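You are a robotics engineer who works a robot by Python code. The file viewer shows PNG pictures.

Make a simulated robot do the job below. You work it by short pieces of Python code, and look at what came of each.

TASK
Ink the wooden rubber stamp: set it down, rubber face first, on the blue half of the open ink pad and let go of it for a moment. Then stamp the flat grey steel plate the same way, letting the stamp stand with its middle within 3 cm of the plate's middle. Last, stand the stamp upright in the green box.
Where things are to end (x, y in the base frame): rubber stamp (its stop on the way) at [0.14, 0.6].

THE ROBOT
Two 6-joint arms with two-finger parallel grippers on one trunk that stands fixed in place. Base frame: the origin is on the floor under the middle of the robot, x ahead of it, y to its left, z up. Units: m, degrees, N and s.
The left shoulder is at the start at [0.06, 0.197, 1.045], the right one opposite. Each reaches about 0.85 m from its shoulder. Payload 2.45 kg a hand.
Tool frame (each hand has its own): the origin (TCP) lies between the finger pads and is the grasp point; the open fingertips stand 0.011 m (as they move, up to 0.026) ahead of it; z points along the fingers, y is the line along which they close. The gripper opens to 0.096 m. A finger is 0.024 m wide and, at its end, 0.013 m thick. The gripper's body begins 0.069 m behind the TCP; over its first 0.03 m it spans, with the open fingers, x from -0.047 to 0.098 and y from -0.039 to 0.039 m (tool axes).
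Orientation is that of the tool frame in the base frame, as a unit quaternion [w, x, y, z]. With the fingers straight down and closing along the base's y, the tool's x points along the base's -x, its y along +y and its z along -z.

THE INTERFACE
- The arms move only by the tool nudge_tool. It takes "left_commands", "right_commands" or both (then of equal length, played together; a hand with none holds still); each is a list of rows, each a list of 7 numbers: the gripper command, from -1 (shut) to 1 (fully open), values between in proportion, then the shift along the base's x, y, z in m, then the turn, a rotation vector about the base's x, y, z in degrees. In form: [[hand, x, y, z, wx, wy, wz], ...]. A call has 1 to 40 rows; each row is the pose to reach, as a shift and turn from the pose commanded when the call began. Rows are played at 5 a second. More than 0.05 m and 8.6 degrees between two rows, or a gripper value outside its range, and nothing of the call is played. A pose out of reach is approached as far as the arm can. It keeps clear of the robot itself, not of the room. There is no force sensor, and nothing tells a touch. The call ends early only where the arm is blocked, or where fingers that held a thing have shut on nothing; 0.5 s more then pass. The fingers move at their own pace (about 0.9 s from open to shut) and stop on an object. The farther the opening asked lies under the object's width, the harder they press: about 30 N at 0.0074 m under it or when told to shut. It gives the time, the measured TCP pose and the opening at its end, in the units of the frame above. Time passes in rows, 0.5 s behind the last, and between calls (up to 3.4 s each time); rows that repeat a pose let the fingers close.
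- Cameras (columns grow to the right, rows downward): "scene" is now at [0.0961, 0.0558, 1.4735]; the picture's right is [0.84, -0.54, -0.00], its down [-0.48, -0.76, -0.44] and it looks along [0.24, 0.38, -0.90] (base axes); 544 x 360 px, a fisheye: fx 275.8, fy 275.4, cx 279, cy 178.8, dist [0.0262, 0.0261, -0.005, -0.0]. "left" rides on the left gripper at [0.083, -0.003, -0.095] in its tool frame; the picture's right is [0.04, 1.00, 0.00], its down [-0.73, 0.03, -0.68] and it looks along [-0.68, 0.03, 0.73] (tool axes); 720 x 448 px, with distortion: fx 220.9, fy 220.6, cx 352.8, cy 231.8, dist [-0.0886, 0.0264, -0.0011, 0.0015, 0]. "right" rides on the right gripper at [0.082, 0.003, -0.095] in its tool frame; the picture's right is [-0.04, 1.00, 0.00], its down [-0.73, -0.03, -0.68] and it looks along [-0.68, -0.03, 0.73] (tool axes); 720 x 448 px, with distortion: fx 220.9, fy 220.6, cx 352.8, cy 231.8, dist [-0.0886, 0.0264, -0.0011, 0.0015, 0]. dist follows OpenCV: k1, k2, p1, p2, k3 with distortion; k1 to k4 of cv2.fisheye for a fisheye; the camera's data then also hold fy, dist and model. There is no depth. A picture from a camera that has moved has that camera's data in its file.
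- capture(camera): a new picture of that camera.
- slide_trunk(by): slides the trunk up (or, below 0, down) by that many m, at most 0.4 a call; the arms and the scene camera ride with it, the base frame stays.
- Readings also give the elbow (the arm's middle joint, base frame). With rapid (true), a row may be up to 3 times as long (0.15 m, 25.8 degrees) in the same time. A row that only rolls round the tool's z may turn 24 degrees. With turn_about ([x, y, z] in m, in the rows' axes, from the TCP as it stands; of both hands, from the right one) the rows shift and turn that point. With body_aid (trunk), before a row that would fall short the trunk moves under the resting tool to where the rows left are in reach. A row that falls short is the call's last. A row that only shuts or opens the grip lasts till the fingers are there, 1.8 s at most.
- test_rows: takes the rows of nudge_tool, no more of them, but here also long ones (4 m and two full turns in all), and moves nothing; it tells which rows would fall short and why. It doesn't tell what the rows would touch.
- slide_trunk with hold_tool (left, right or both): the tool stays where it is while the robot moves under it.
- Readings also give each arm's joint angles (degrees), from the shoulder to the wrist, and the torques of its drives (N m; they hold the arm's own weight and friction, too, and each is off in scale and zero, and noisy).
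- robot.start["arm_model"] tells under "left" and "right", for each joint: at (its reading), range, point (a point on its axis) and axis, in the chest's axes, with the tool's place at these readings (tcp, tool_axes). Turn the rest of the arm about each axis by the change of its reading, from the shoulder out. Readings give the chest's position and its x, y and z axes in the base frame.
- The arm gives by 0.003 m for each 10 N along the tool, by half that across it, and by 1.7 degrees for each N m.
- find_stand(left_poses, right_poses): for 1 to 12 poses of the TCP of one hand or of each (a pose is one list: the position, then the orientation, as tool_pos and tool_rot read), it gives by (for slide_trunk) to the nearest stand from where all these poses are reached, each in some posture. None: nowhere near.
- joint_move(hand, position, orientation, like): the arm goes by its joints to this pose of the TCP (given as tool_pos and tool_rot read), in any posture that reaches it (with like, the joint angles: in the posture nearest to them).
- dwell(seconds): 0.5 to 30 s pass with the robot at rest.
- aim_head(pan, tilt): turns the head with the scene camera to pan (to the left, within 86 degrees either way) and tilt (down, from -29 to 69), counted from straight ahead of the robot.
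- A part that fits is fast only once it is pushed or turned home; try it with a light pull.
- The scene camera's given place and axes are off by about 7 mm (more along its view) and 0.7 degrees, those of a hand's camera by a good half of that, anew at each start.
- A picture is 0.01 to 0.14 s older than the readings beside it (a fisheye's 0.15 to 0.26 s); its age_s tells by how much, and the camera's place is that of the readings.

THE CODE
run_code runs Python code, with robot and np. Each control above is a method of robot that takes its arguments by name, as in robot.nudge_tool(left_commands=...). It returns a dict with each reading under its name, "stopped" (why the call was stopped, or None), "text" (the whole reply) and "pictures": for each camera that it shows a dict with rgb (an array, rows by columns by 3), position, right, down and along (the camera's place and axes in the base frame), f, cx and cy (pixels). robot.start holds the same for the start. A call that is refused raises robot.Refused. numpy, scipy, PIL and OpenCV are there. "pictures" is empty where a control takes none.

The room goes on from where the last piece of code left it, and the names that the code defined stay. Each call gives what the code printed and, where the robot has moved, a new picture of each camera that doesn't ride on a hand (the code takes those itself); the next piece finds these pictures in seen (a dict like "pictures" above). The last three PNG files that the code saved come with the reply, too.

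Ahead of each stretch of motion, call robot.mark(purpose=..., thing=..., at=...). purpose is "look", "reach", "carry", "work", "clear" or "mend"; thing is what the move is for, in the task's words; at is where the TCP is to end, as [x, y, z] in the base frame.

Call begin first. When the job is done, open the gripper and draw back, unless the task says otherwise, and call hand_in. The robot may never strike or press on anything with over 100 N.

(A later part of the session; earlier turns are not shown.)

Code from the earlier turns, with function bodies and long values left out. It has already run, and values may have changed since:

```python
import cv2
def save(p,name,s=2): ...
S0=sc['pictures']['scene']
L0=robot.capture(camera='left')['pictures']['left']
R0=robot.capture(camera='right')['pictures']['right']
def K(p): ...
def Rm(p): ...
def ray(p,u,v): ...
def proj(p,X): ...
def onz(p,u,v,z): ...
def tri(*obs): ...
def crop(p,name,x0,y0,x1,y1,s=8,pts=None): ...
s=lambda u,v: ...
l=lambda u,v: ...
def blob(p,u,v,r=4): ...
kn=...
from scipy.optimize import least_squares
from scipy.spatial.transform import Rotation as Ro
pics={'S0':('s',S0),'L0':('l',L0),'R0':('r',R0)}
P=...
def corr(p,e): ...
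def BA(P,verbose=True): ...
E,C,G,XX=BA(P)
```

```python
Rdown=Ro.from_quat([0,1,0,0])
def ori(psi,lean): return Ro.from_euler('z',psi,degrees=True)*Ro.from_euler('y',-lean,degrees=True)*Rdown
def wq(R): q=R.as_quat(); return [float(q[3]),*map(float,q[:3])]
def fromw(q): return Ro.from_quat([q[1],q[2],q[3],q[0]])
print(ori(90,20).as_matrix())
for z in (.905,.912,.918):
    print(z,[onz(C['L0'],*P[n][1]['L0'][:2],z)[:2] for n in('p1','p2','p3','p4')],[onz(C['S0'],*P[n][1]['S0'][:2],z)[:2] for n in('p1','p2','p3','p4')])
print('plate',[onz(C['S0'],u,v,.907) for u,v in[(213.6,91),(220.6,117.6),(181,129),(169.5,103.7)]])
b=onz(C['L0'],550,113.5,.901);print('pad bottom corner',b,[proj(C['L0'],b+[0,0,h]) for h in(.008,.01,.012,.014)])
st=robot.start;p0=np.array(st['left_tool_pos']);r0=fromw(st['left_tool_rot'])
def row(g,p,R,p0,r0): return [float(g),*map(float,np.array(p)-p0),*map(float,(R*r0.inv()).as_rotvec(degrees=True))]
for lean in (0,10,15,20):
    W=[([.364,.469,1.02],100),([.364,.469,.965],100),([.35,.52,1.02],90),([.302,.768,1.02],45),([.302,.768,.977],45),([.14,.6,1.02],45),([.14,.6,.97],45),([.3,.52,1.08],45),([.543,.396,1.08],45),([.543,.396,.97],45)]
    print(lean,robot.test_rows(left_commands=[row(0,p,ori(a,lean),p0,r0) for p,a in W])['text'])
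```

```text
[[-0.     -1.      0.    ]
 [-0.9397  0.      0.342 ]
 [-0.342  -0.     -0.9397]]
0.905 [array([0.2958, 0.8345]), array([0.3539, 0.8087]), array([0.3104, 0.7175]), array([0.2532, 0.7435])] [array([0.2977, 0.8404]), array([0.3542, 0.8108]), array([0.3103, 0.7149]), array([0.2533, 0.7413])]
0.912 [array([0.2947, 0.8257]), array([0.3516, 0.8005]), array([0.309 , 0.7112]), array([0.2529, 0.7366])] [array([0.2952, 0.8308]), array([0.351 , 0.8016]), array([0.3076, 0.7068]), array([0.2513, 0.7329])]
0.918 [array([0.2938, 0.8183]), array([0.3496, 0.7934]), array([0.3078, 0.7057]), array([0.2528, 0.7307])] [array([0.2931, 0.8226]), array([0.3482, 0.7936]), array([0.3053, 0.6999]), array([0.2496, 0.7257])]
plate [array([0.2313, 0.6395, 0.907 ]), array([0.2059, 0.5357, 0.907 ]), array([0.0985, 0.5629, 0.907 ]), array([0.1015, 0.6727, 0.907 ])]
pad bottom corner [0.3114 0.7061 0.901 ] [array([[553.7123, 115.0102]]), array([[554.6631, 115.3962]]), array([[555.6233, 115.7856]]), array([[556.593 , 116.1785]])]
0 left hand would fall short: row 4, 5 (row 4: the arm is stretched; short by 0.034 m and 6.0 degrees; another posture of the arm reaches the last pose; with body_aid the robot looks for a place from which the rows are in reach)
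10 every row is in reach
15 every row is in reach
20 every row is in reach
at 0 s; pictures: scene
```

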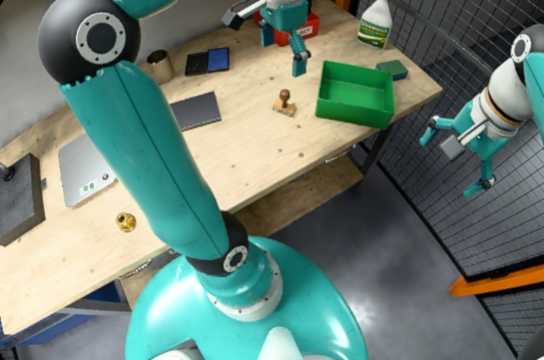

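```python
from scipy.spatial.transform import Slerp
cmd={'p':p0.copy(),'R':r0,'g':1.0}
def G_(w): return 2*w/.096-1
def bez(pts,t):
    pts=[np.array(p,float) for p in pts]
    while len(pts)>1: pts=[a*(1-t)+b*t for a,b in zip(pts[:-1],pts[1:])]
    return pts[0]
def path(ctrl,R1=None,g1=None,n=10,start=None,rspan=(0,1),gspan=(0,1)):
    s=start or cmd;R1=s['R'] if R1 is None else R1;g1=s['g'] if g1 is None else g1
    pts=[s['p']]+list(ctrl);T=np.linspace(0,1,400);B=np.array([bez(pts,t) for t in T]);Ls=np.r_[0,np.cumsum(np.linalg.norm(np.diff(B,axis=0),axis=1))]
    sl=Slerp([0,1],Ro.concatenate([s['R'],R1]));out=[]
    for i in range(1,n+1):
        x=i/n;a=.25;v=1/(1-a)
        u=v*x*x/(2*a) if x<a else (1-v*(1-x)**2/(2*a) if x>1-a else v*(x-a/2))
        p=bez(pts,np.interp(u*Ls[-1],Ls,T)) if Ls[-1]>1e-6 else B[-1]
        ur=np.clip((u-rspan[0])/(rspan[1]-rspan[0]),0,1);ug=np.clip((u-gspan[0])/(gspan[1]-gspan[0]),0,1)
        out.append({'g':s['g']+(g1-s['g'])*ug,'p':p,'R':sl(ur)})
    return out
def rows(W): return [row(w['g'],w['p'],w['R'],cmd['p'],cmd['R']) for w in W]
def play(W):
    global last
    last=robot.nudge_tool(left_commands=rows(W));cmd.update(W[-1])
    print('stopped',last['stopped'],'cmd',cmd['p'],'meas',last['left_tool_pos'],'roterr',(fromw(last['left_tool_rot'])*cmd['R'].inv()).as_rotvec(degrees=True),'w',last['left_gripper_width'],'\nq',last['left_joint angles'],'tq',last['left_joint torques'],'chest',last['chest position'])
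    return last
def shot(name,cam='left'):
    p=robot.capture(camera=cam)['pictures'][cam];pics[name]=(cam[0],p);C[name]=corr(p,E[cam[0]]);return p
Rg=ori(100,18);knob=XX['knob'].copy();tz=Rg.as_matrix()[:,2]
pre=knob-tz*.07
W=path([knob-tz*.14,pre],Rg,G_(.06),n=17)
print(robot.test_rows(left_commands=rows(W))['text'])
robot.mark(purpose='reach',thing='wooden rubber stamp',at=knob.tolist())
play(W)
L1=shot('L1');save(L1,'l.png',2)
print({n:proj(C['L1'],XX[n])[0].round(1).tolist() for n in XX})
```

```text
every row is in reach
stopped None cmd [0.3683 0.448  1.0303] meas [0.3675, 0.4485, 1.0324] roterr [0.2036 0.1398 0.1227] w 0.0609 
q [18.0, 4.1, 0.0, 109.4, -42.0, 63.9, 101.0] tq [-3.57, -13.92, 0.37, -7.39, -0.27, 0.08, -0.05] chest [-0.0004, 0.0008, 1.0432]
{'k1': [523.3, -183.3], 'k2': [501.9, 3.0], 'k3': [369.2, 38.0], 'k4': [308.7, 193.2], 'k5': [400.6, 216.6], 'k6': [335.2, 195.6], 'k7': [406.8, 238.9], 'tc': [8565901.4, 4577216.9], 'b1': [266.2, 76.6], 'b2': [165.3, 184.8], 'b3': [-44308.8, -19071.0], 'b4': [130343.9, 135753.7], 'bf': [-4396.1, -2907.8], 'p1': [348.3, 261.4], 'p2': [325.7, 255.1], 'p3': [353.1, 239.2], 'p4': [377.1, 247.6], 'pl': [407.9, 225.5], 'knob': [351.9, 163.0], 's1': [376.1, 148.0], 's2': [359.6, 93.7], 's3': [326.9, 104.9], 's4': [349.7, 155.7]}
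at 4 s; pictures: scene, l.png
```

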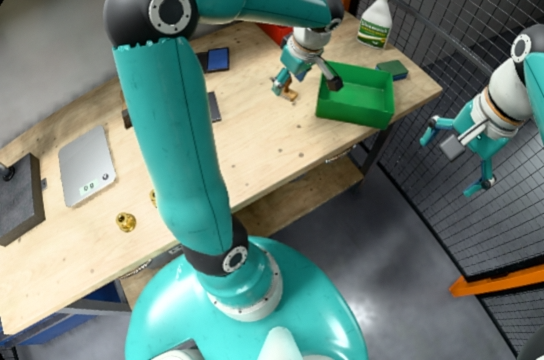

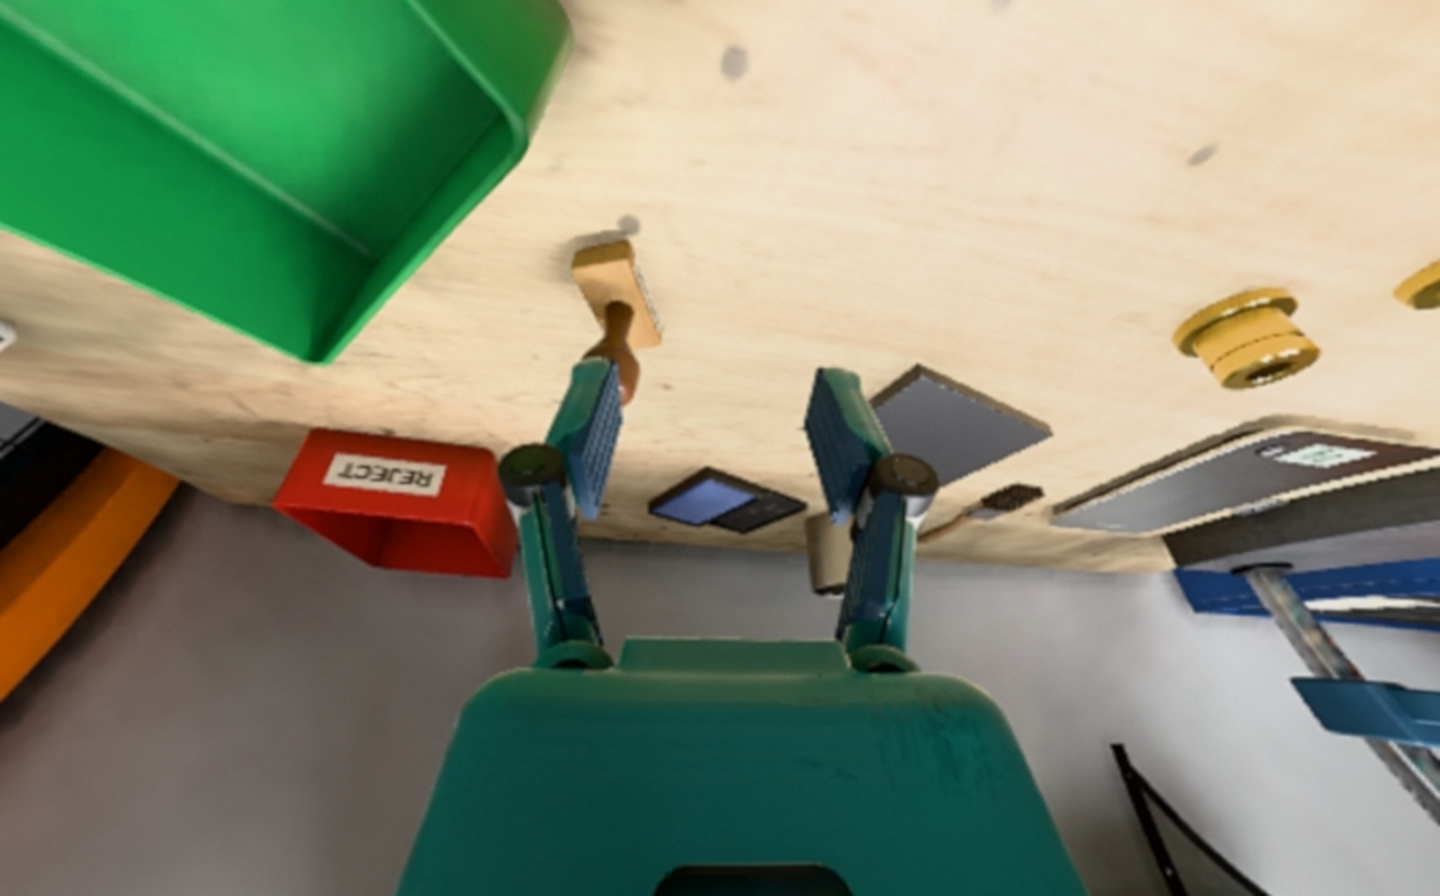

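```python
S1=shot('S1','scene');L1b=shot('L1b');R1=shot('R1','right')
crop(S1,'a.png',240,45,400,165,8,pts=[proj(C['S1'],XX[n])[0] for n in XX])
crop(L1b,'b.png',240,10,420,220,6,pts=[proj(C['L1b'],XX[n])[0] for n in XX if n not in('tc','b3','b4','bf')])
save(R1,'r.png',2)
print(L1['position'],L1b['position'],L1['along'],L1b['along'],np.abs(L1['rgb'].astype(int)-L1b['rgb']).mean())
```

```text
[0.389  0.3428 1.0971] [0.389  0.3428 1.0971] [-0.1804  0.8552 -0.486 ] [-0.1804  0.8552 -0.486 ] 3.471927703373016
at 4 s; pictures: a.png, b.png, r.png
```

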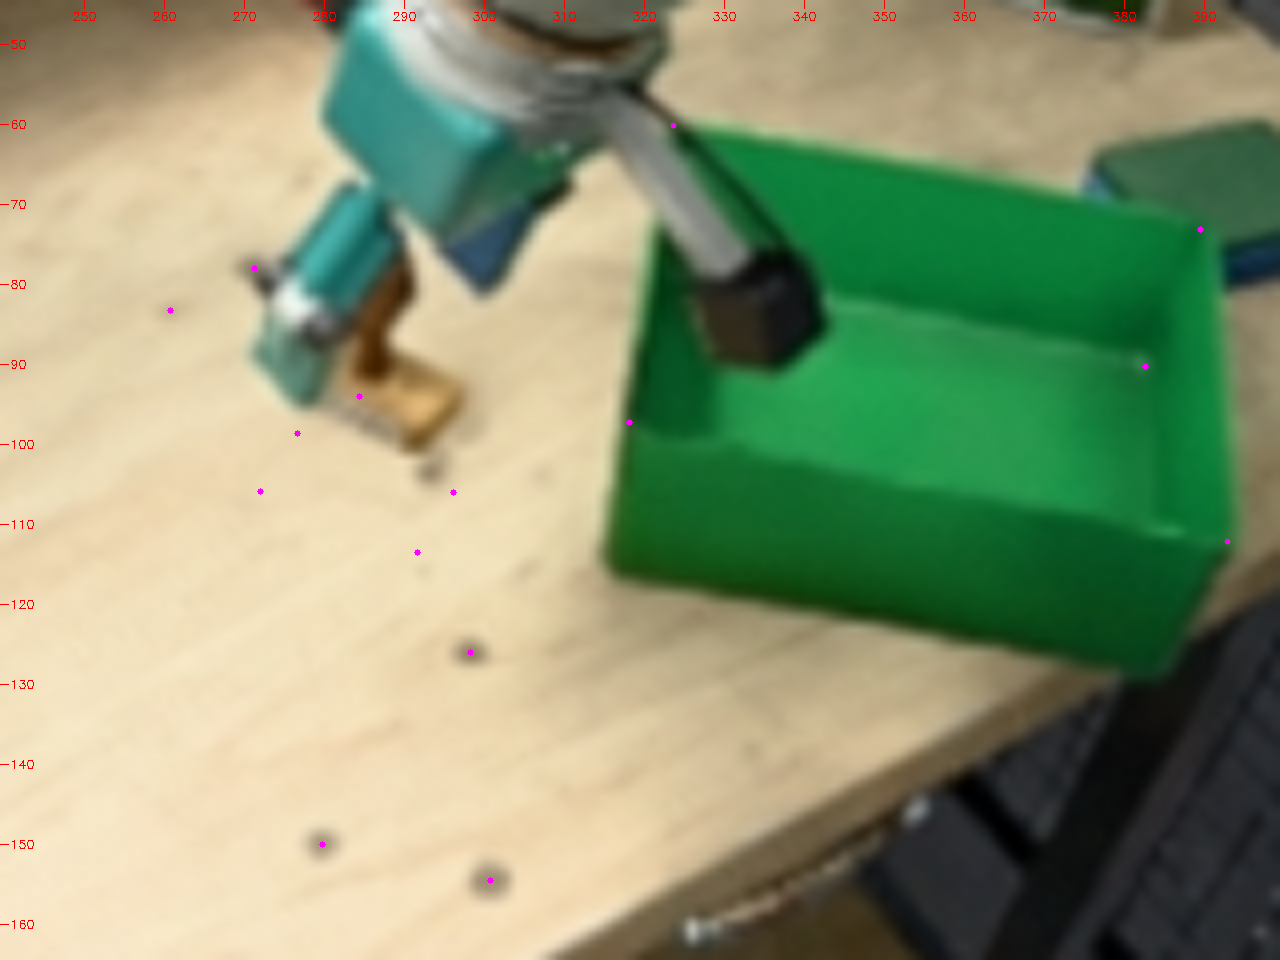

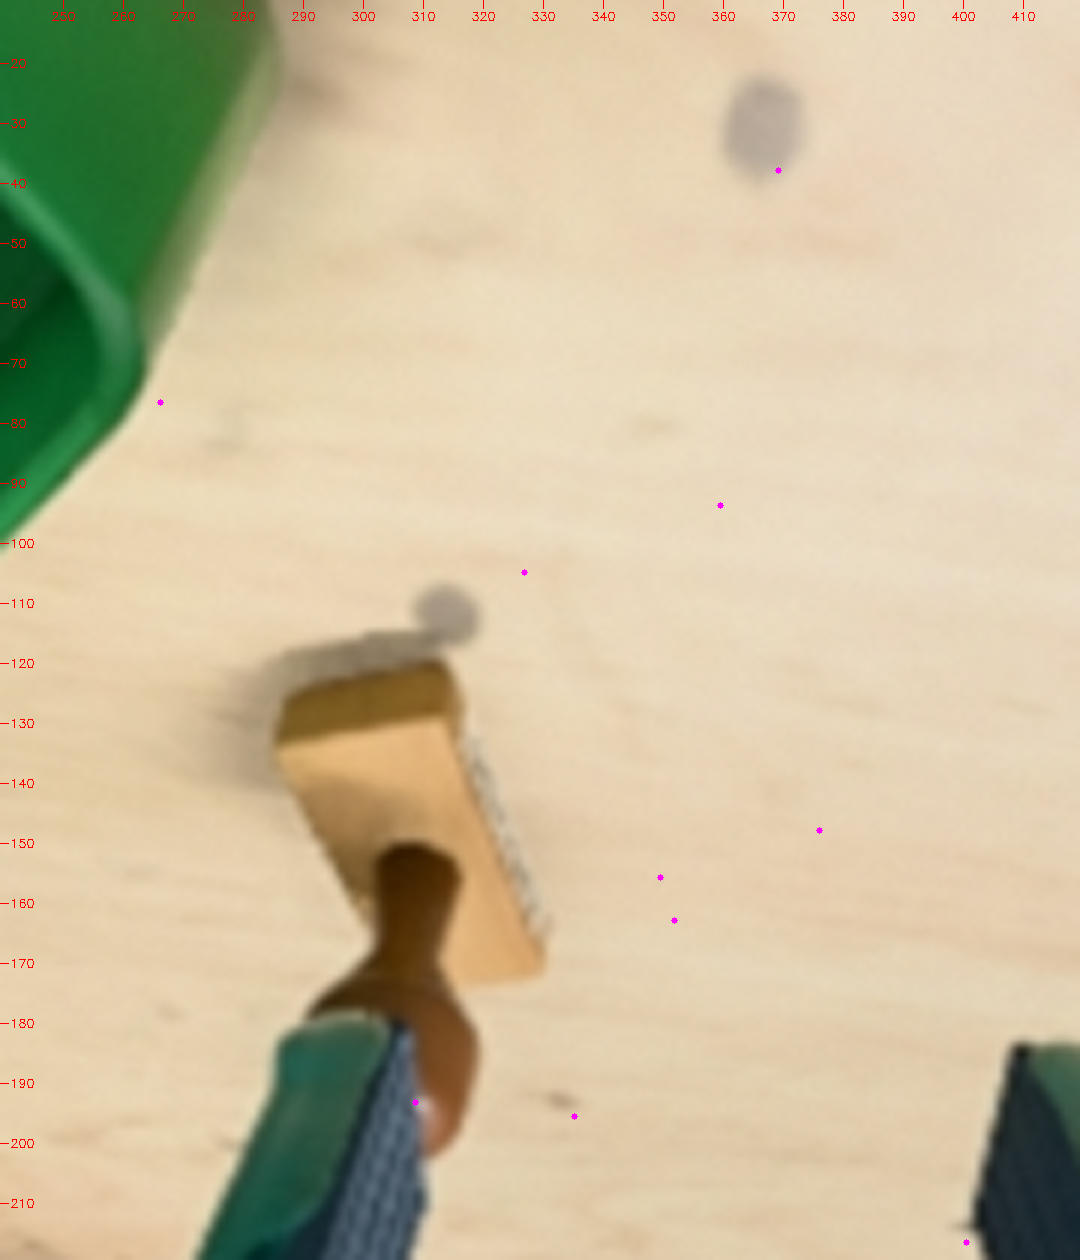

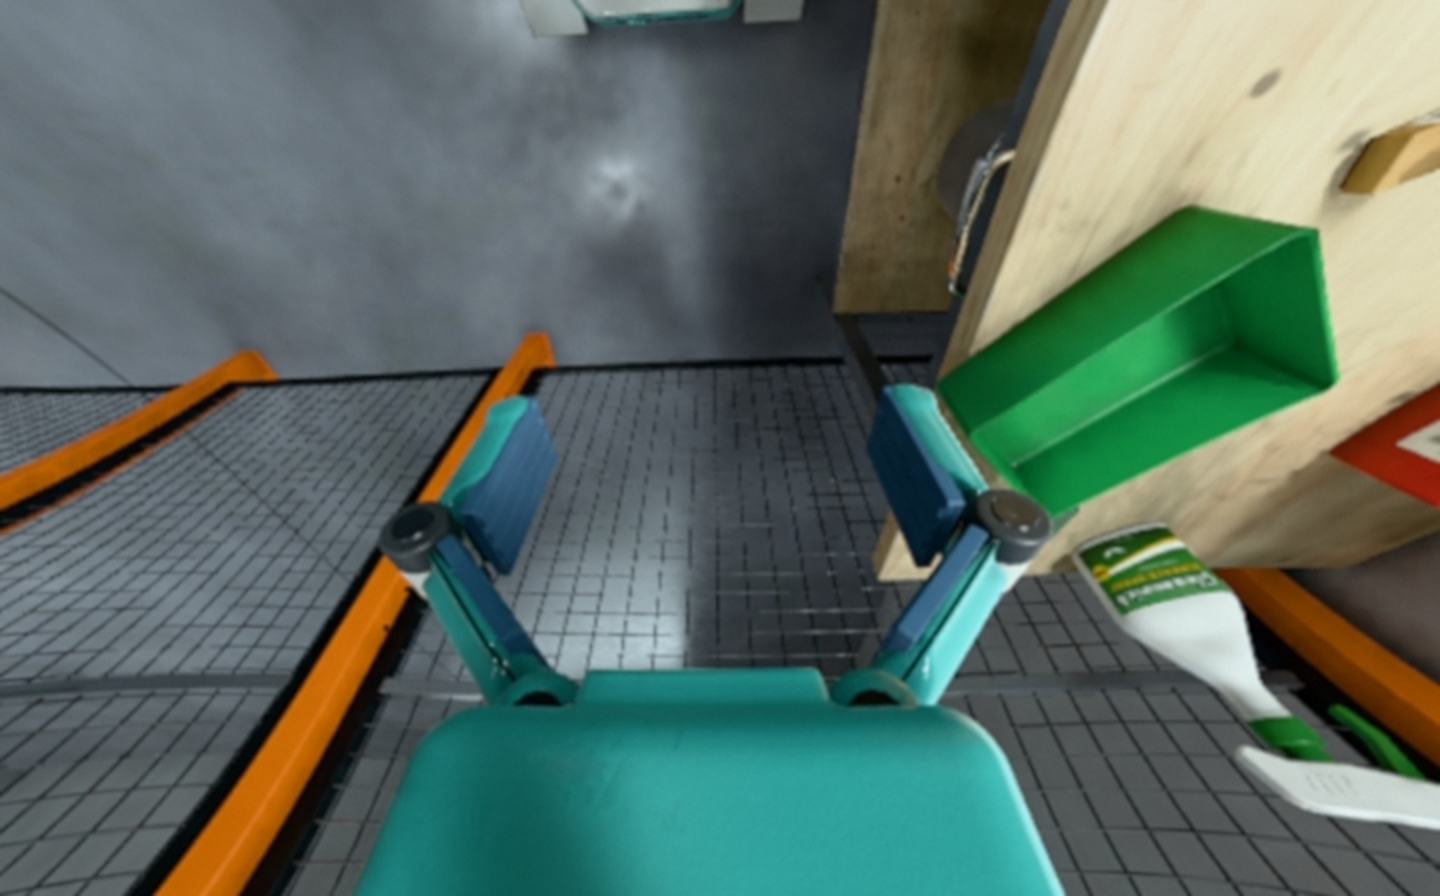

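```python
crop(L1b,'a.png',315,220,415,280,13)
crop(L1b,'b.png',420,170,540,270,10)
crop(L1b,'c.png',130,50,290,200,7)
print(blob(L1b,367,31,13),blob(L1b,333,192.8,4),blob(S1,293.3,103.4,2))
```

```text
(np.float64(366.3), np.float64(30.58)) (np.float64(332.97), np.float64(193.02)) (np.float64(292.07), np.float64(99.23))
at 4 s; pictures: a.png, b.png, c.png
```

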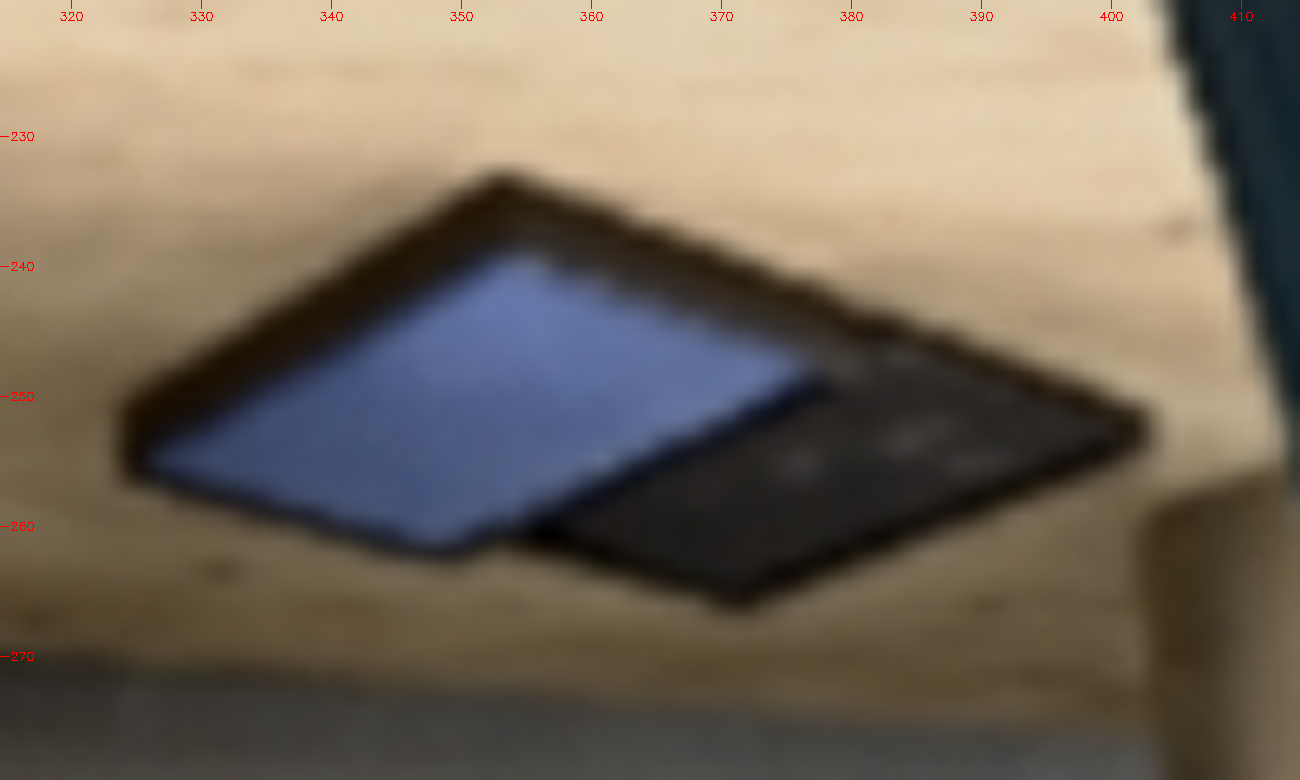

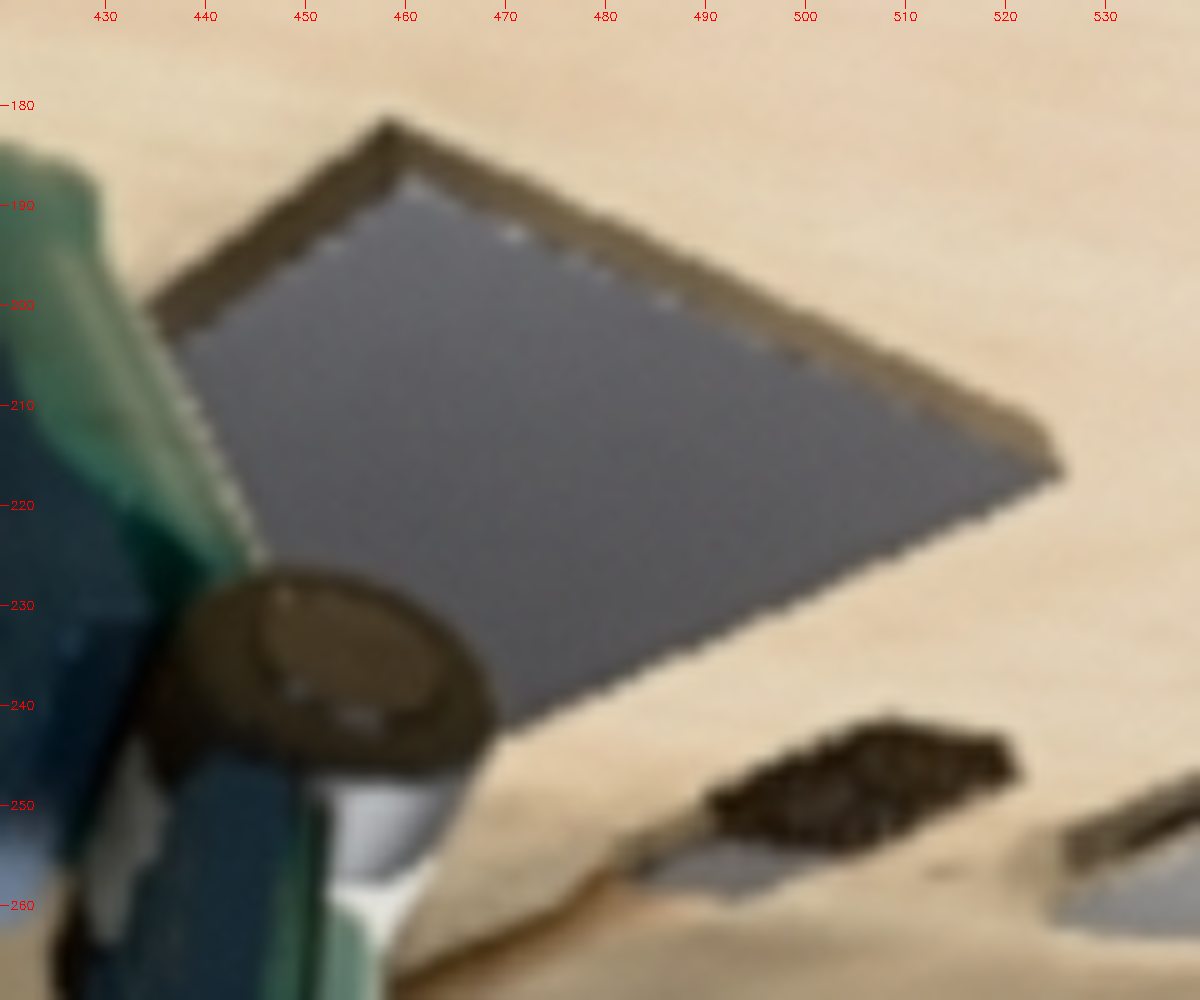

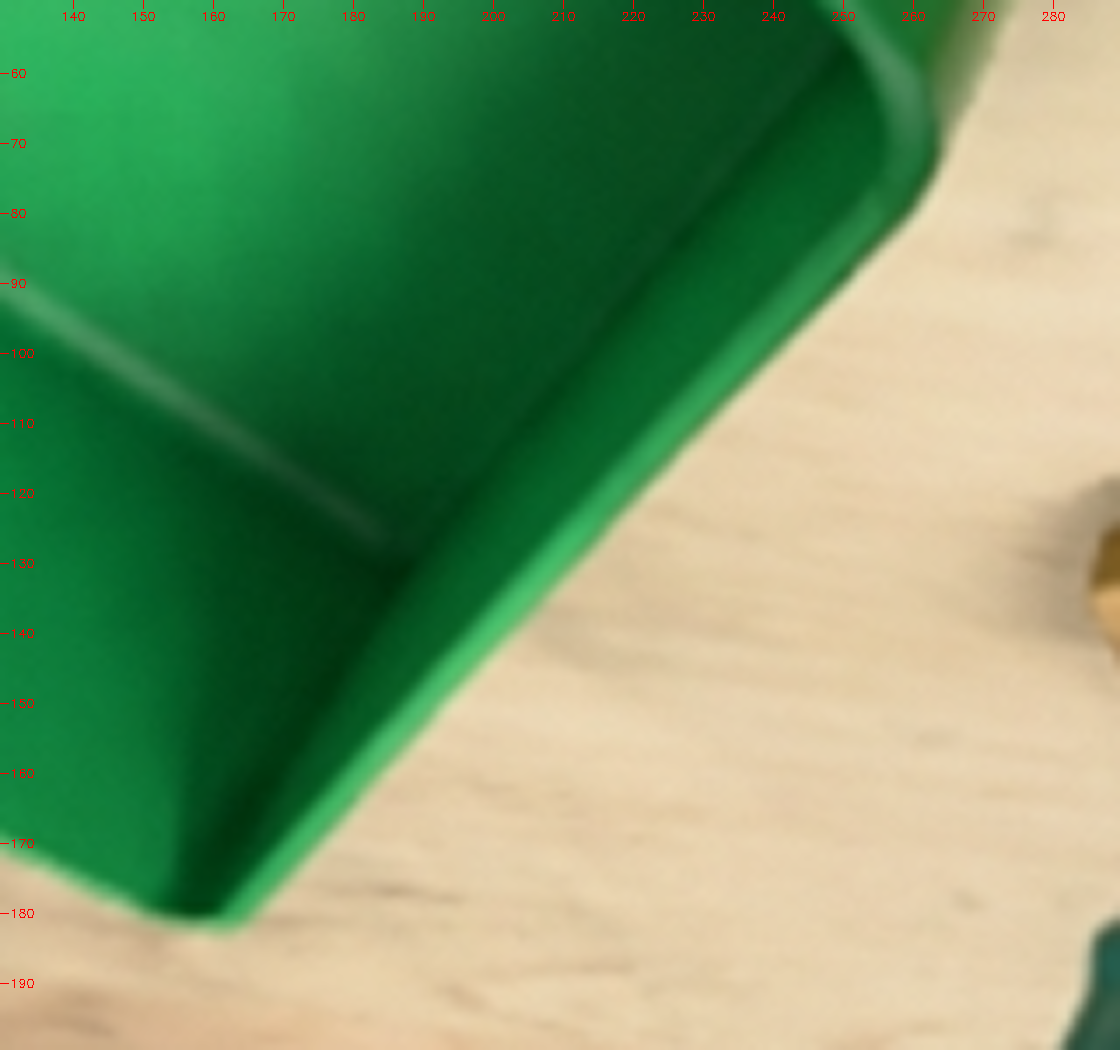

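```python
def add(n,k,u,v,s,g=None): P.setdefault(n,(g,{}))[1][k]=(u,v,s)
for n,u,v,s_ in [('k3',366.5,30.8,.5),('k6',333,193,.5),('k5',400.3,213.7,.8),('k7',405.2,237,.5),('p1',348,262.3,.8),('p2',325.5,255,.8),('p3',354.3,238.7,.8),('p4',377.7,247.6,.8),('b2',160,181.5,3),('b1',261,70,3)]: add(n,'L1b',u,v,s_)
add('k10','L1b',314,112,.6,'t');add('k10','S1',293.3,103.4,.4);add('k10','R0',674.5,70.5,1.5)
add('pl2','L1b',460.5,186.8,.6,'pl');add('pl2','S0',220.6,117.6,.7)
add('pl3','L1b',526,217,.6,'pl')
add('pl2b','L1b',458.4,181,.6,'t')
add('padb','L1b',353.2,232.6,.6,'t');add('padb','L0',549.7,113.5,1)
add('n2','L1b',314.5,129,.8,'s');add('n2','S1',292,98.3,.7)
add('n3','L1b',285.3,134,.8,'s');add('n3','S1',297.3,92.7,.7)
add('n1','L1b',330.5,172,.8,'s')
add('knob2','L1b',303.5,186.5,1.5,'kn')
P['knob']=('kn',P['knob'][1])
E,C,G,XX=BA(P)
print('centre',(XX['n1']+XX['n3'])/2,'old',(XX['s1']+XX['s2']+XX['s3']+XX['s4'])/4)
d=XX['n1']-XX['n2'];print(np.degrees(np.arctan2(d[1],d[0])),np.linalg.norm(d));d=XX['n3']-XX['n2'];print(np.degrees(np.arctan2(d[1],d[0])),np.linalg.norm(d))
```

```text
k1 [0.3256 0.3274 0.899 ] {'S0': [0.1, -0.0], 'L0': [0.0, -0.0]}
k2 [0.2891 0.3658 0.899 ] {'S0': [0.1, 0.1], 'L0': [0.0, -0.0]}
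k3 [0.3696 0.4033 0.899 ] {'S0': [-0.0, -0.1], 'L0': [0.0, 0.0], 'R0': [-0.2, -0.3], 'L1b': [-0.0, -0.0]}
k4 [0.4047 0.5979 0.899 ] {'S0': [-0.0, 0.1], 'L0': [0.0, 0.0]}
k5 [0.2524 0.6257 0.899 ] {'S0': [-0.0, 0.1], 'L0': [-0.1, -0.1], 'L1b': [-0.6, 0.6]}
k6 [0.367  0.5952 0.899 ] {'S0': [-0.1, -0.1], 'L0': [-0.0, 0.2], 'L1b': [0.2, -0.0]}
k7 [0.2087 0.7003 0.899 ] {'S0': [0.2, -0.0], 'L0': [0.4, 0.8], 'L1b': [0.4, 0.2]}
tc [0.8844 0.2958 0.899 ] {'S0': [0.4, -0.1], 'L0': [-0.2, -0.4], 'R0': [0.5, 0.3]}
b1 [0.4269 0.4075 0.9739] {'S0': [-0.6, -0.2], 'L0': [0.3, 0.3], 'R0': [-0.7, -1.4], 'L1b': [-0.5, -1.2]}
b2 [0.529  0.5164 0.9739] {'S0': [-0.4, -0.5], 'L0': [-0.1, -0.3], 'R0': [-0.3, 0.6], 'L1b': [0.0, -0.4]}
b3 [0.6671 0.3846 0.9739] {'S0': [-1.0, -0.2], 'L0': [0.1, 0.2], 'R0': [-2.6, -0.1]}
b4 [0.565  0.2745 0.9739] {'S0': [-0.2, 0.1], 'L0': [-0.6, 0.8], 'R0': [1.8, -0.2]}
bf [0.665  0.3834 0.9049] {'S0': [0.1, 0.6], 'L0': [0.2, 0.3], 'R0': [0.3, -0.1]}
p1 [0.2987 0.8285 0.9103] {'S0': [0.3, 0.5], 'L0': [0.7, 0.8], 'L1b': [0.3, -0.8]}
p2 [0.3552 0.802  0.9103] {'S0': [0.2, 0.1], 'L0': [0.1, 0.2], 'L1b': [0.2, 0.1]}
p3 [0.3112 0.7099 0.9103] {'S0': [-0.3, -0.4], 'L0': [-0.7, -0.7], 'L1b': [-0.4, 0.4]}
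p4 [0.2555 0.7364 0.9103] {'S0': [-0.1, -0.5], 'L0': [-0.3, -0.4], 'L1b': [-0.1, -0.1]}
pl [0.2335 0.6373 0.9098] {'S0': [-0.2, -0.4], 'L0': [-0.2, -0.1]}
knob [0.3676 0.4688 0.9623] {'S0': [0.1, -0.1], 'L0': [0.0, -0.1]}
s1 [0.3398 0.4854 0.9175] {'S0': [-0.2, -0.0], 'L0': [-0.1, 0.1]}
s2 [0.3692 0.4356 0.9175] {'S0': [0.3, 0.6], 'L0': [-0.2, -0.3], 'R0': [1.7, 2.4]}
s3 [0.394  0.4506 0.9175] {'S0': [-0.1, -0.8], 'L0': [0.1, -0.3], 'R0': [-1.2, -0.7]}
s4 [0.3639 0.5012 0.9175] {'L0': [-0.0, -0.0]}
k10 [0.4022 0.4758 0.899 ] {'L1b': [-0.0, 0.2], 'S1': [-0.0, 0.2], 'R0': [-0.2, 0.2]}
pl2 [0.2072 0.5306 0.9098] {'L1b': [-0.1, 0.1], 'S0': [0.0, 0.4]}
pl3 [0.0536 0.5696 0.9098] {'L1b': [-0.0, -0.0]}
pl2b [0.207  0.5312 0.899 ] {'L1b': [-0.0, -0.0]}
padb [0.3139 0.7057 0.899 ] {'L1b': [-0.2, 0.1], 'L0': [-0.1, -0.5]}
n2 [0.3996 0.4807 0.9175] {'L1b': [-0.1, -0.1], 'S1': [-0.3, 0.1]}
n3 [0.4267 0.4919 0.9175] {'L1b': [0.2, -0.1], 'S1': [0.3, -0.5]}
n1 [0.3774 0.5345 0.9175] {'L1b': [-0.0, -0.0]}
knob2 [0.4033 0.5122 0.9623] {'L1b': [-0.0, 0.0]}
{'b': np.float64(0.9738854548979021), 'kn': np.float64(0.9623307427591838), 'p': np.float64(0.9102571450290075), 'pl': np.float64(0.9097706684064057), 's': np.float64(0.9174868993318609), 't': np.float64(0.8990365561476773)} [0.0031 0.0047 0.0034 0.0034 0.0032 0.0031]
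{'s': (array([-0.0018, -0.0007, -0.0003]), array([ 0.0062, -0.2488, -0.1858])), 'l': (array([-0.0016,  0.0024, -0.0004]), array([-0.3973, -0.0396,  0.0948])), 'r': (array([-0.0014, -0.0004,  0.0042]), array([-0.1335, -0.3707, -0.1017]))}
centre [0.4021 0.5132 0.9175] old [0.3667 0.4682 0.9175]
112.43340433337018 0.05811955016455717
22.325032059671898 0.02931042019387065
at 4 s; pictures: none, as the robot has not moved
```

```python
knob=np.array([.4026,.513,.9625])
robot.mark(purpose='reach',thing='wooden rubber stamp',at=(knob-tz*.004).tolist())
W=path([knob-tz*.072,knob-tz*.05],n=6)
play(W)
L2=shot('L2');crop(L2,'a.png',270,70,450,260,6,pts=[proj(C['L2'],X)[0] for X in [knob,XX['n1'],XX['n2'],XX['n3'],XX['k10'],XX['k4'],XX['k6']]])
```

```text
stopped None cmd [0.4053 0.4978 1.0101] meas [0.403, 0.4973, 1.0125] roterr [0.2764 0.2265 0.1342] w 0.0609 
q [23.7, 12.9, 0.0, 98.2, -41.4, 62.3, 94.8] tq [-4.9, -17.65, 0.35, -7.11, -0.45, -0.08, 0.01] chest [-0.0004, 0.0008, 1.0432]
at 6 s; pictures: scene, a.png
```

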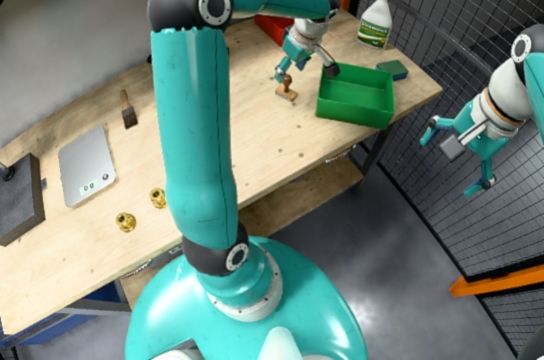

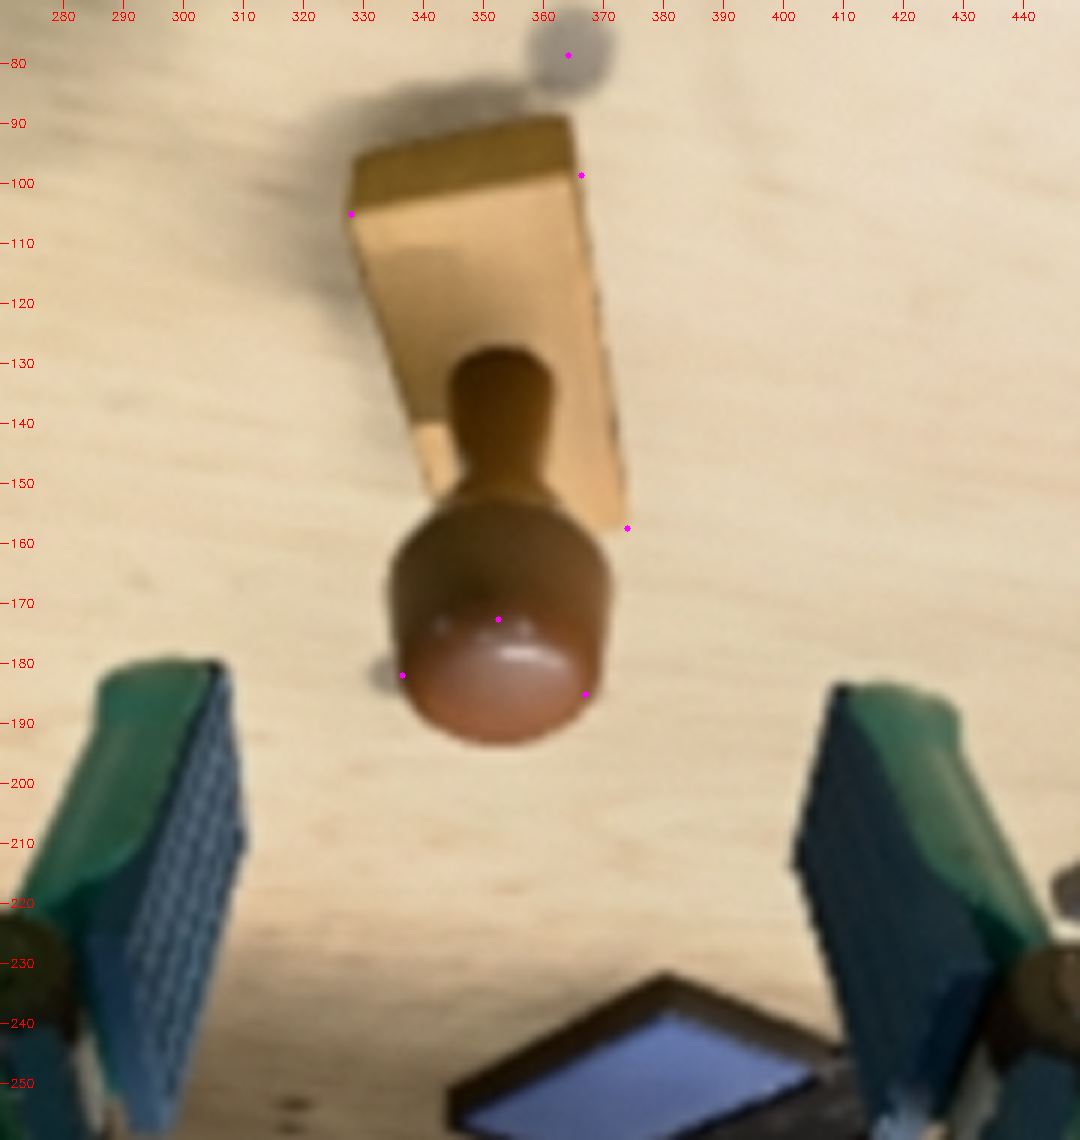

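```python
off=np.array([.002,.0005,-.002])
gp=knob-tz*.004+off
W=path([gp],n=6)
W.append({'g':-1.,'p':gp,'R':Rg})
play(W)
grasp_meas=np.array(last['left_tool_pos'])
L3=shot('L3');crop(L3,'a.png',260,70,460,290,5,pts=[proj(C['L3'],X)[0] for X in [knob,XX['n1'],XX['n2'],XX['n3'],XX['k10'],XX['k4'],XX['k6'],XX['k5']]])
```

```text
stopped None cmd [0.4048 0.5123 0.9643] meas [0.4039, 0.5118, 0.9657] roterr [0.0165 0.2967 0.0635] w 0.028 
q [27.6, 17.0, 0.0, 100.3, -43.9, 55.4, 96.6] tq [-5.34, -19.35, 0.33, -6.68, -0.38, -0.02, -0.01] chest [-0.0002, 0.0009, 1.0432]
at 8 s; pictures: scene, a.png
```

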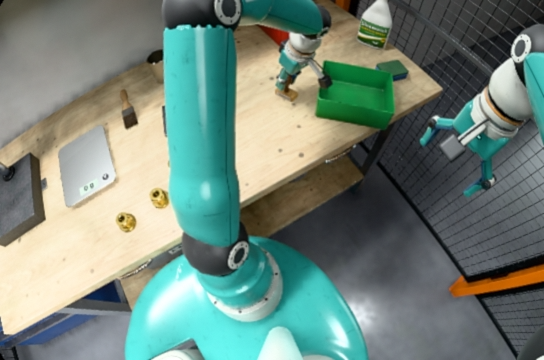

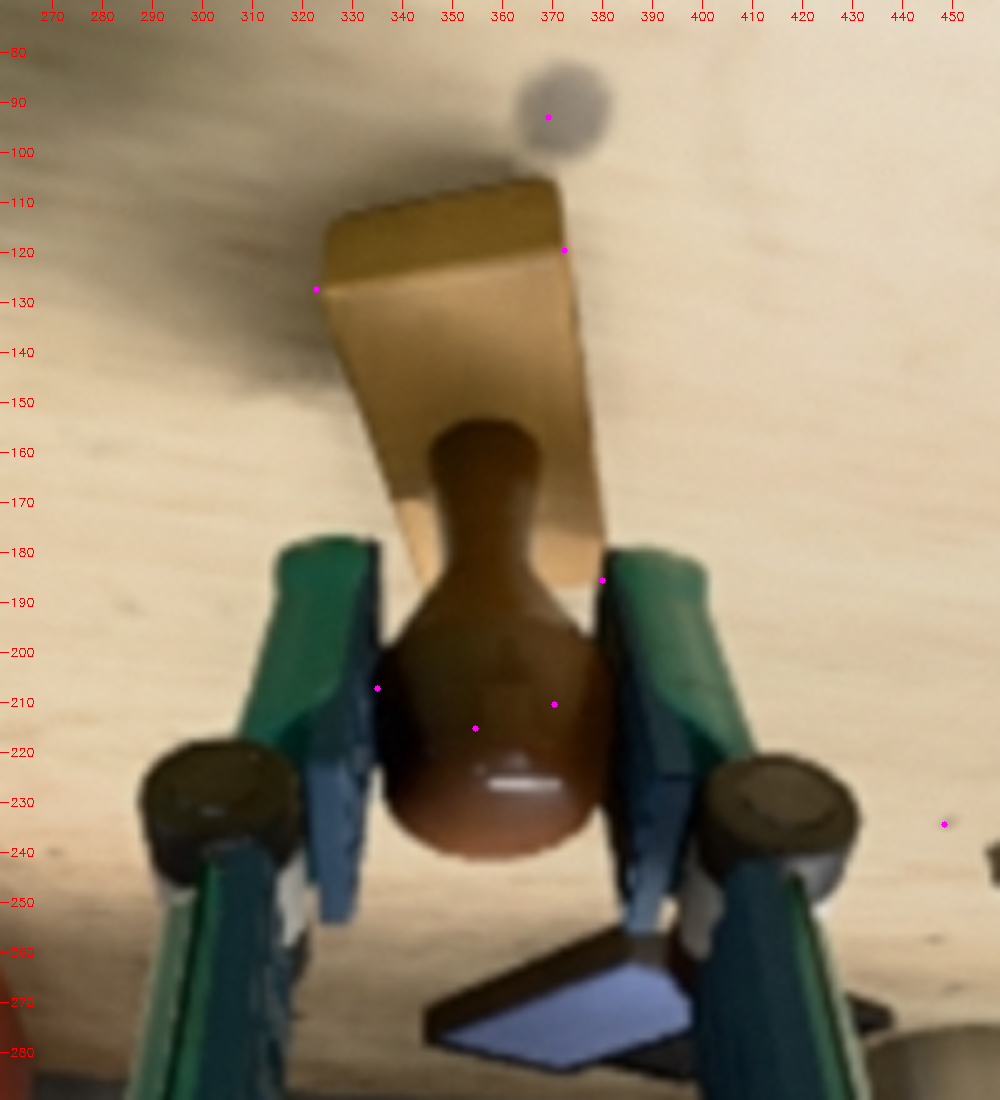

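```python
padc=np.mean([XX[n] for n in('p1','p2','p3','p4')],axis=0);print(padc)
Rp=ori(52,18)
pp=np.array([padc[0]+.0005,padc[1],gp[2]+.0115])
robot.mark(purpose='carry',thing='rubber stamp onto the blue half of the ink pad',at=pp.tolist())
W=path([gp+[0,0,.085],pp+[0,-.01,.085],pp+[0,0,.018]],Rp,n=15,rspan=(.08,.95))
print(robot.test_rows(left_commands=rows(W))['text'])
play(W)
L4=shot('L4');crop(L4,'a.png',240,40,480,290,5,pts=[proj(C['L4'],XX[n])[0] for n in ('p1','p2','p3','p4','padb')])
S4=shot('S4','scene');crop(S4,'b.png',160,0,320,120,7)
save(L4,'l.png',2)
```

```text
[0.3051 0.7692 0.9103]
every row is in reach
stopped None cmd [0.3056 0.7692 0.9938] meas [0.3032, 0.7688, 0.9949] roterr [ 0.3465 -0.1674  0.3121] w 0.028 
q [65.1, 28.7, 0.0, 57.8, -4.1, 57.5, -13.8] tq [-3.34, -27.08, 0.35, -8.38, 0.07, -0.42, 0.01] chest [-0.0003, 0.001, 1.0432]
at 12 s; pictures: scene, a.png, b.png, l.png
```

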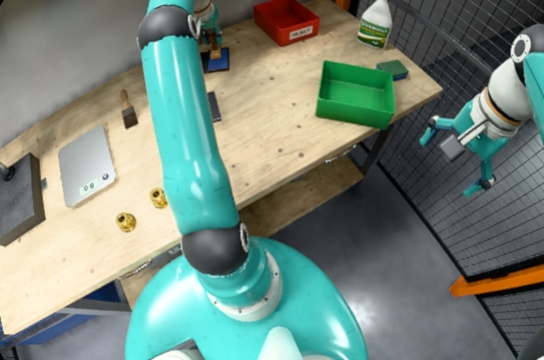

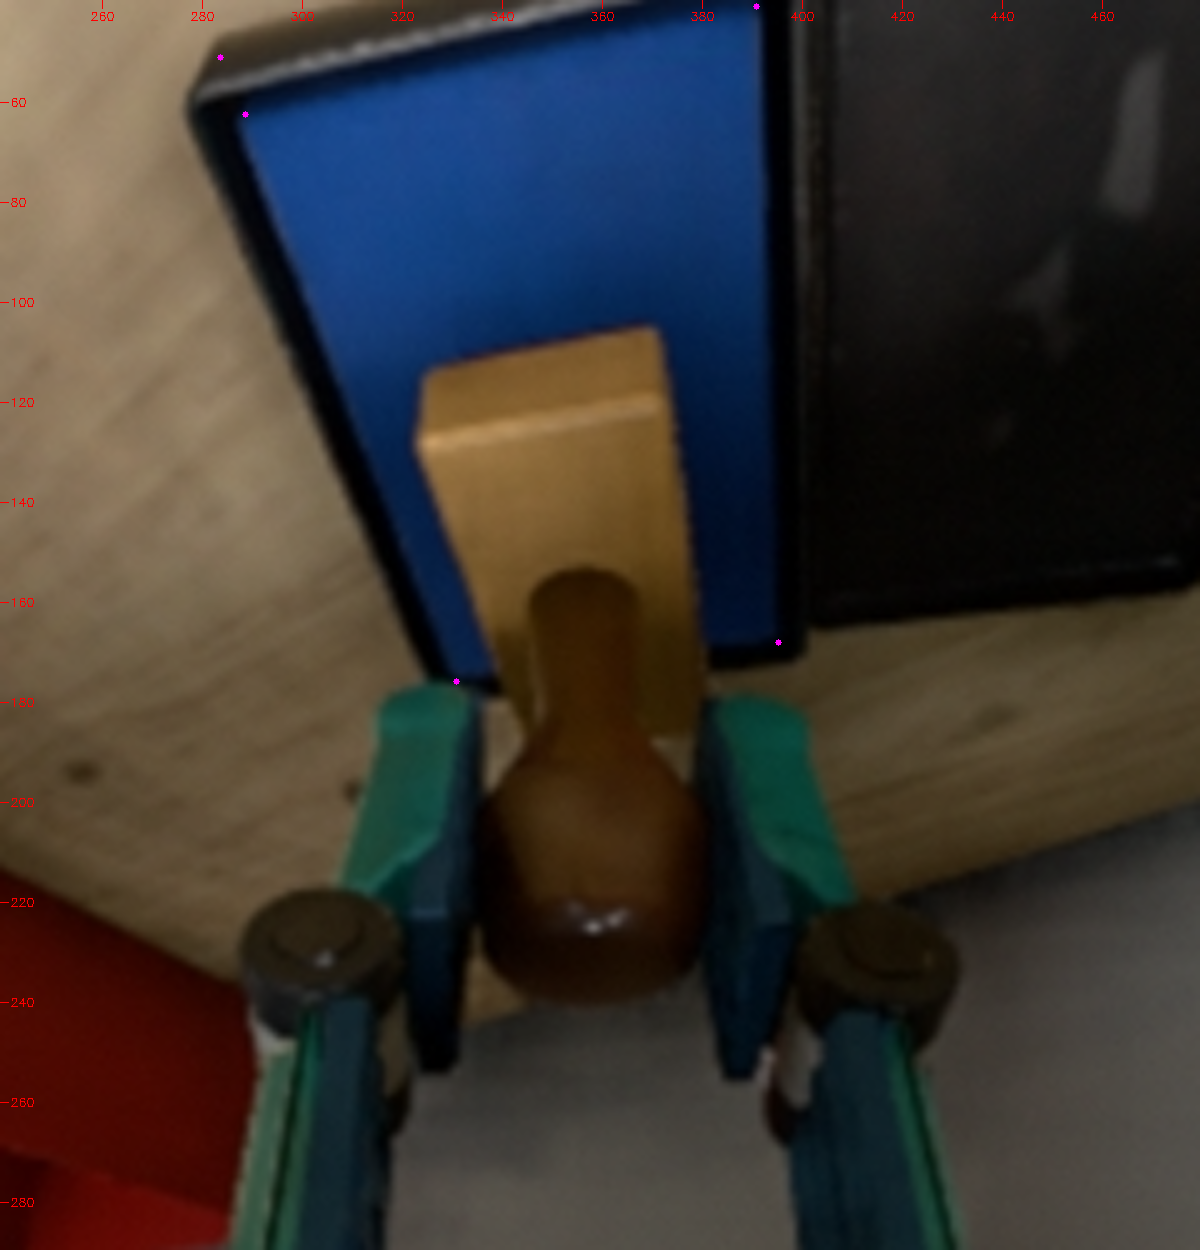

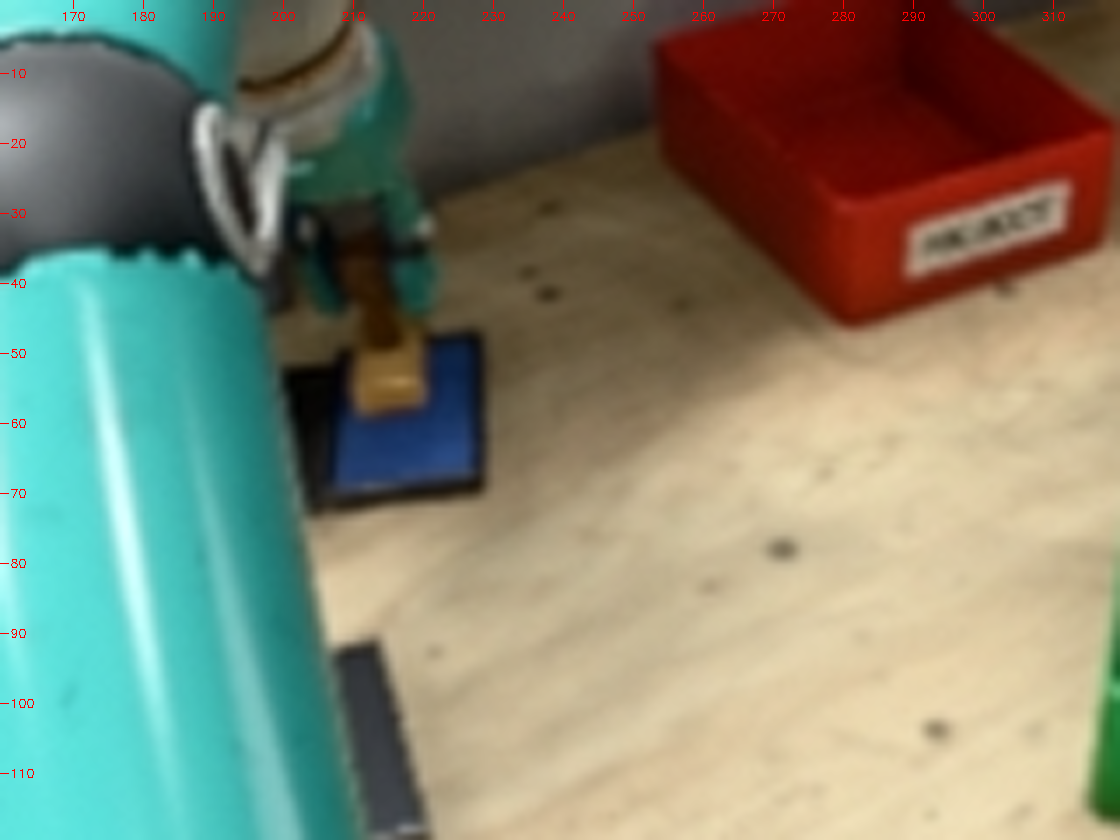

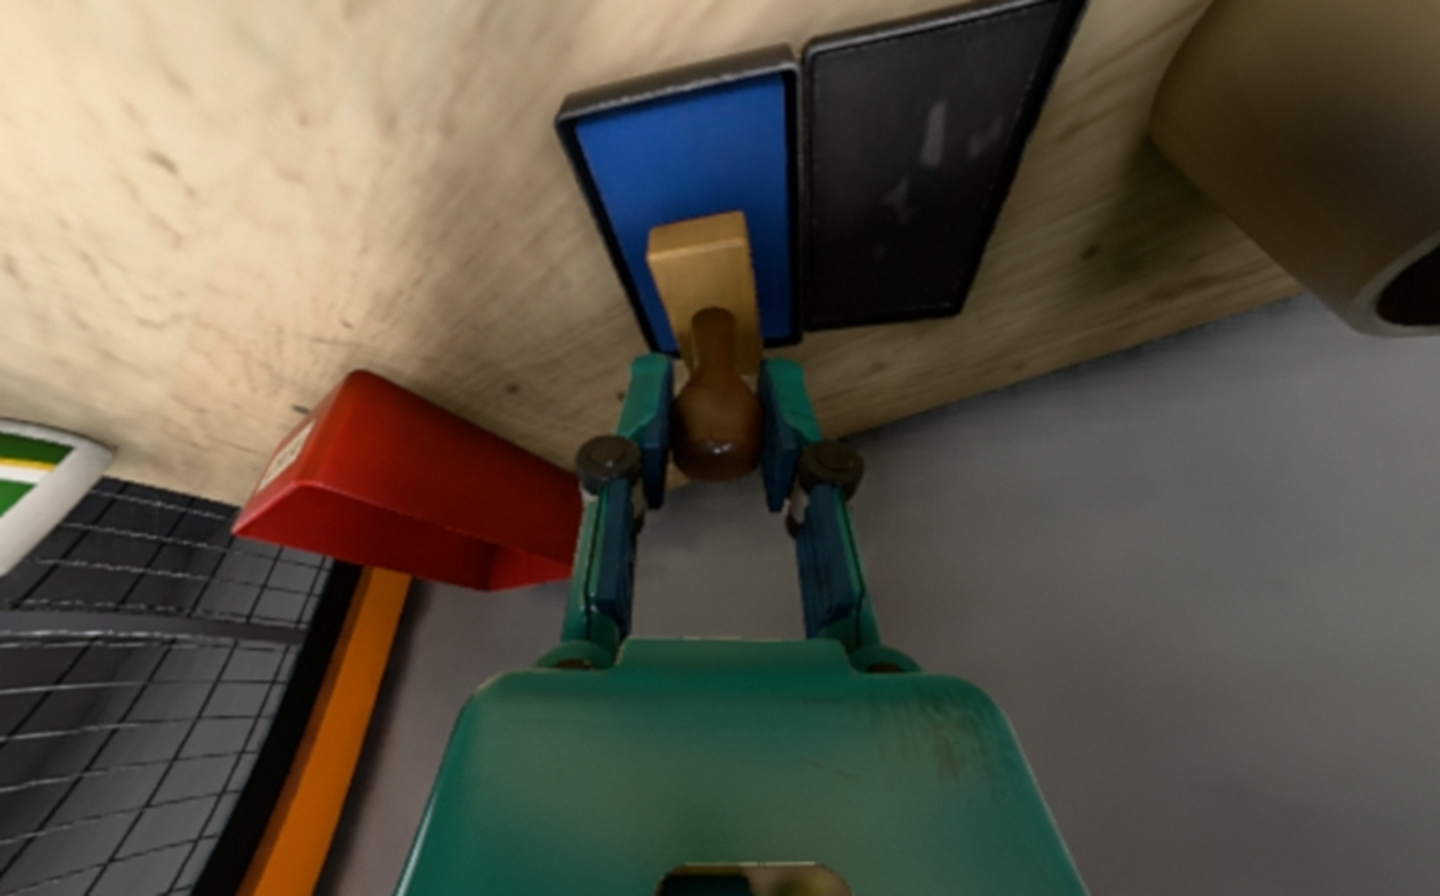

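```python
pp=pp+[.0015,0,-.001]
play(path([pp],n=4))
L5=shot('L5');crop(L5,'a.png',240,40,480,290,5,pts=[proj(C['L5'],XX[n])[0] for n in ('p1','p2','p3','p4','padb')])
```

```text
stopped None cmd [0.3071 0.7692 0.9748] meas [0.3056, 0.7684, 0.9797] roterr [ 0.4978 -0.2195  0.3203] w 0.0285 
q [65.0, 29.5, 0.0, 59.5, -4.4, 54.9, -13.5] tq [-2.75, -22.41, 0.37, -6.84, -0.01, -0.18, -0.02] chest [-0.0006, 0.0004, 1.0433]
at 13 s; pictures: scene, a.png
```

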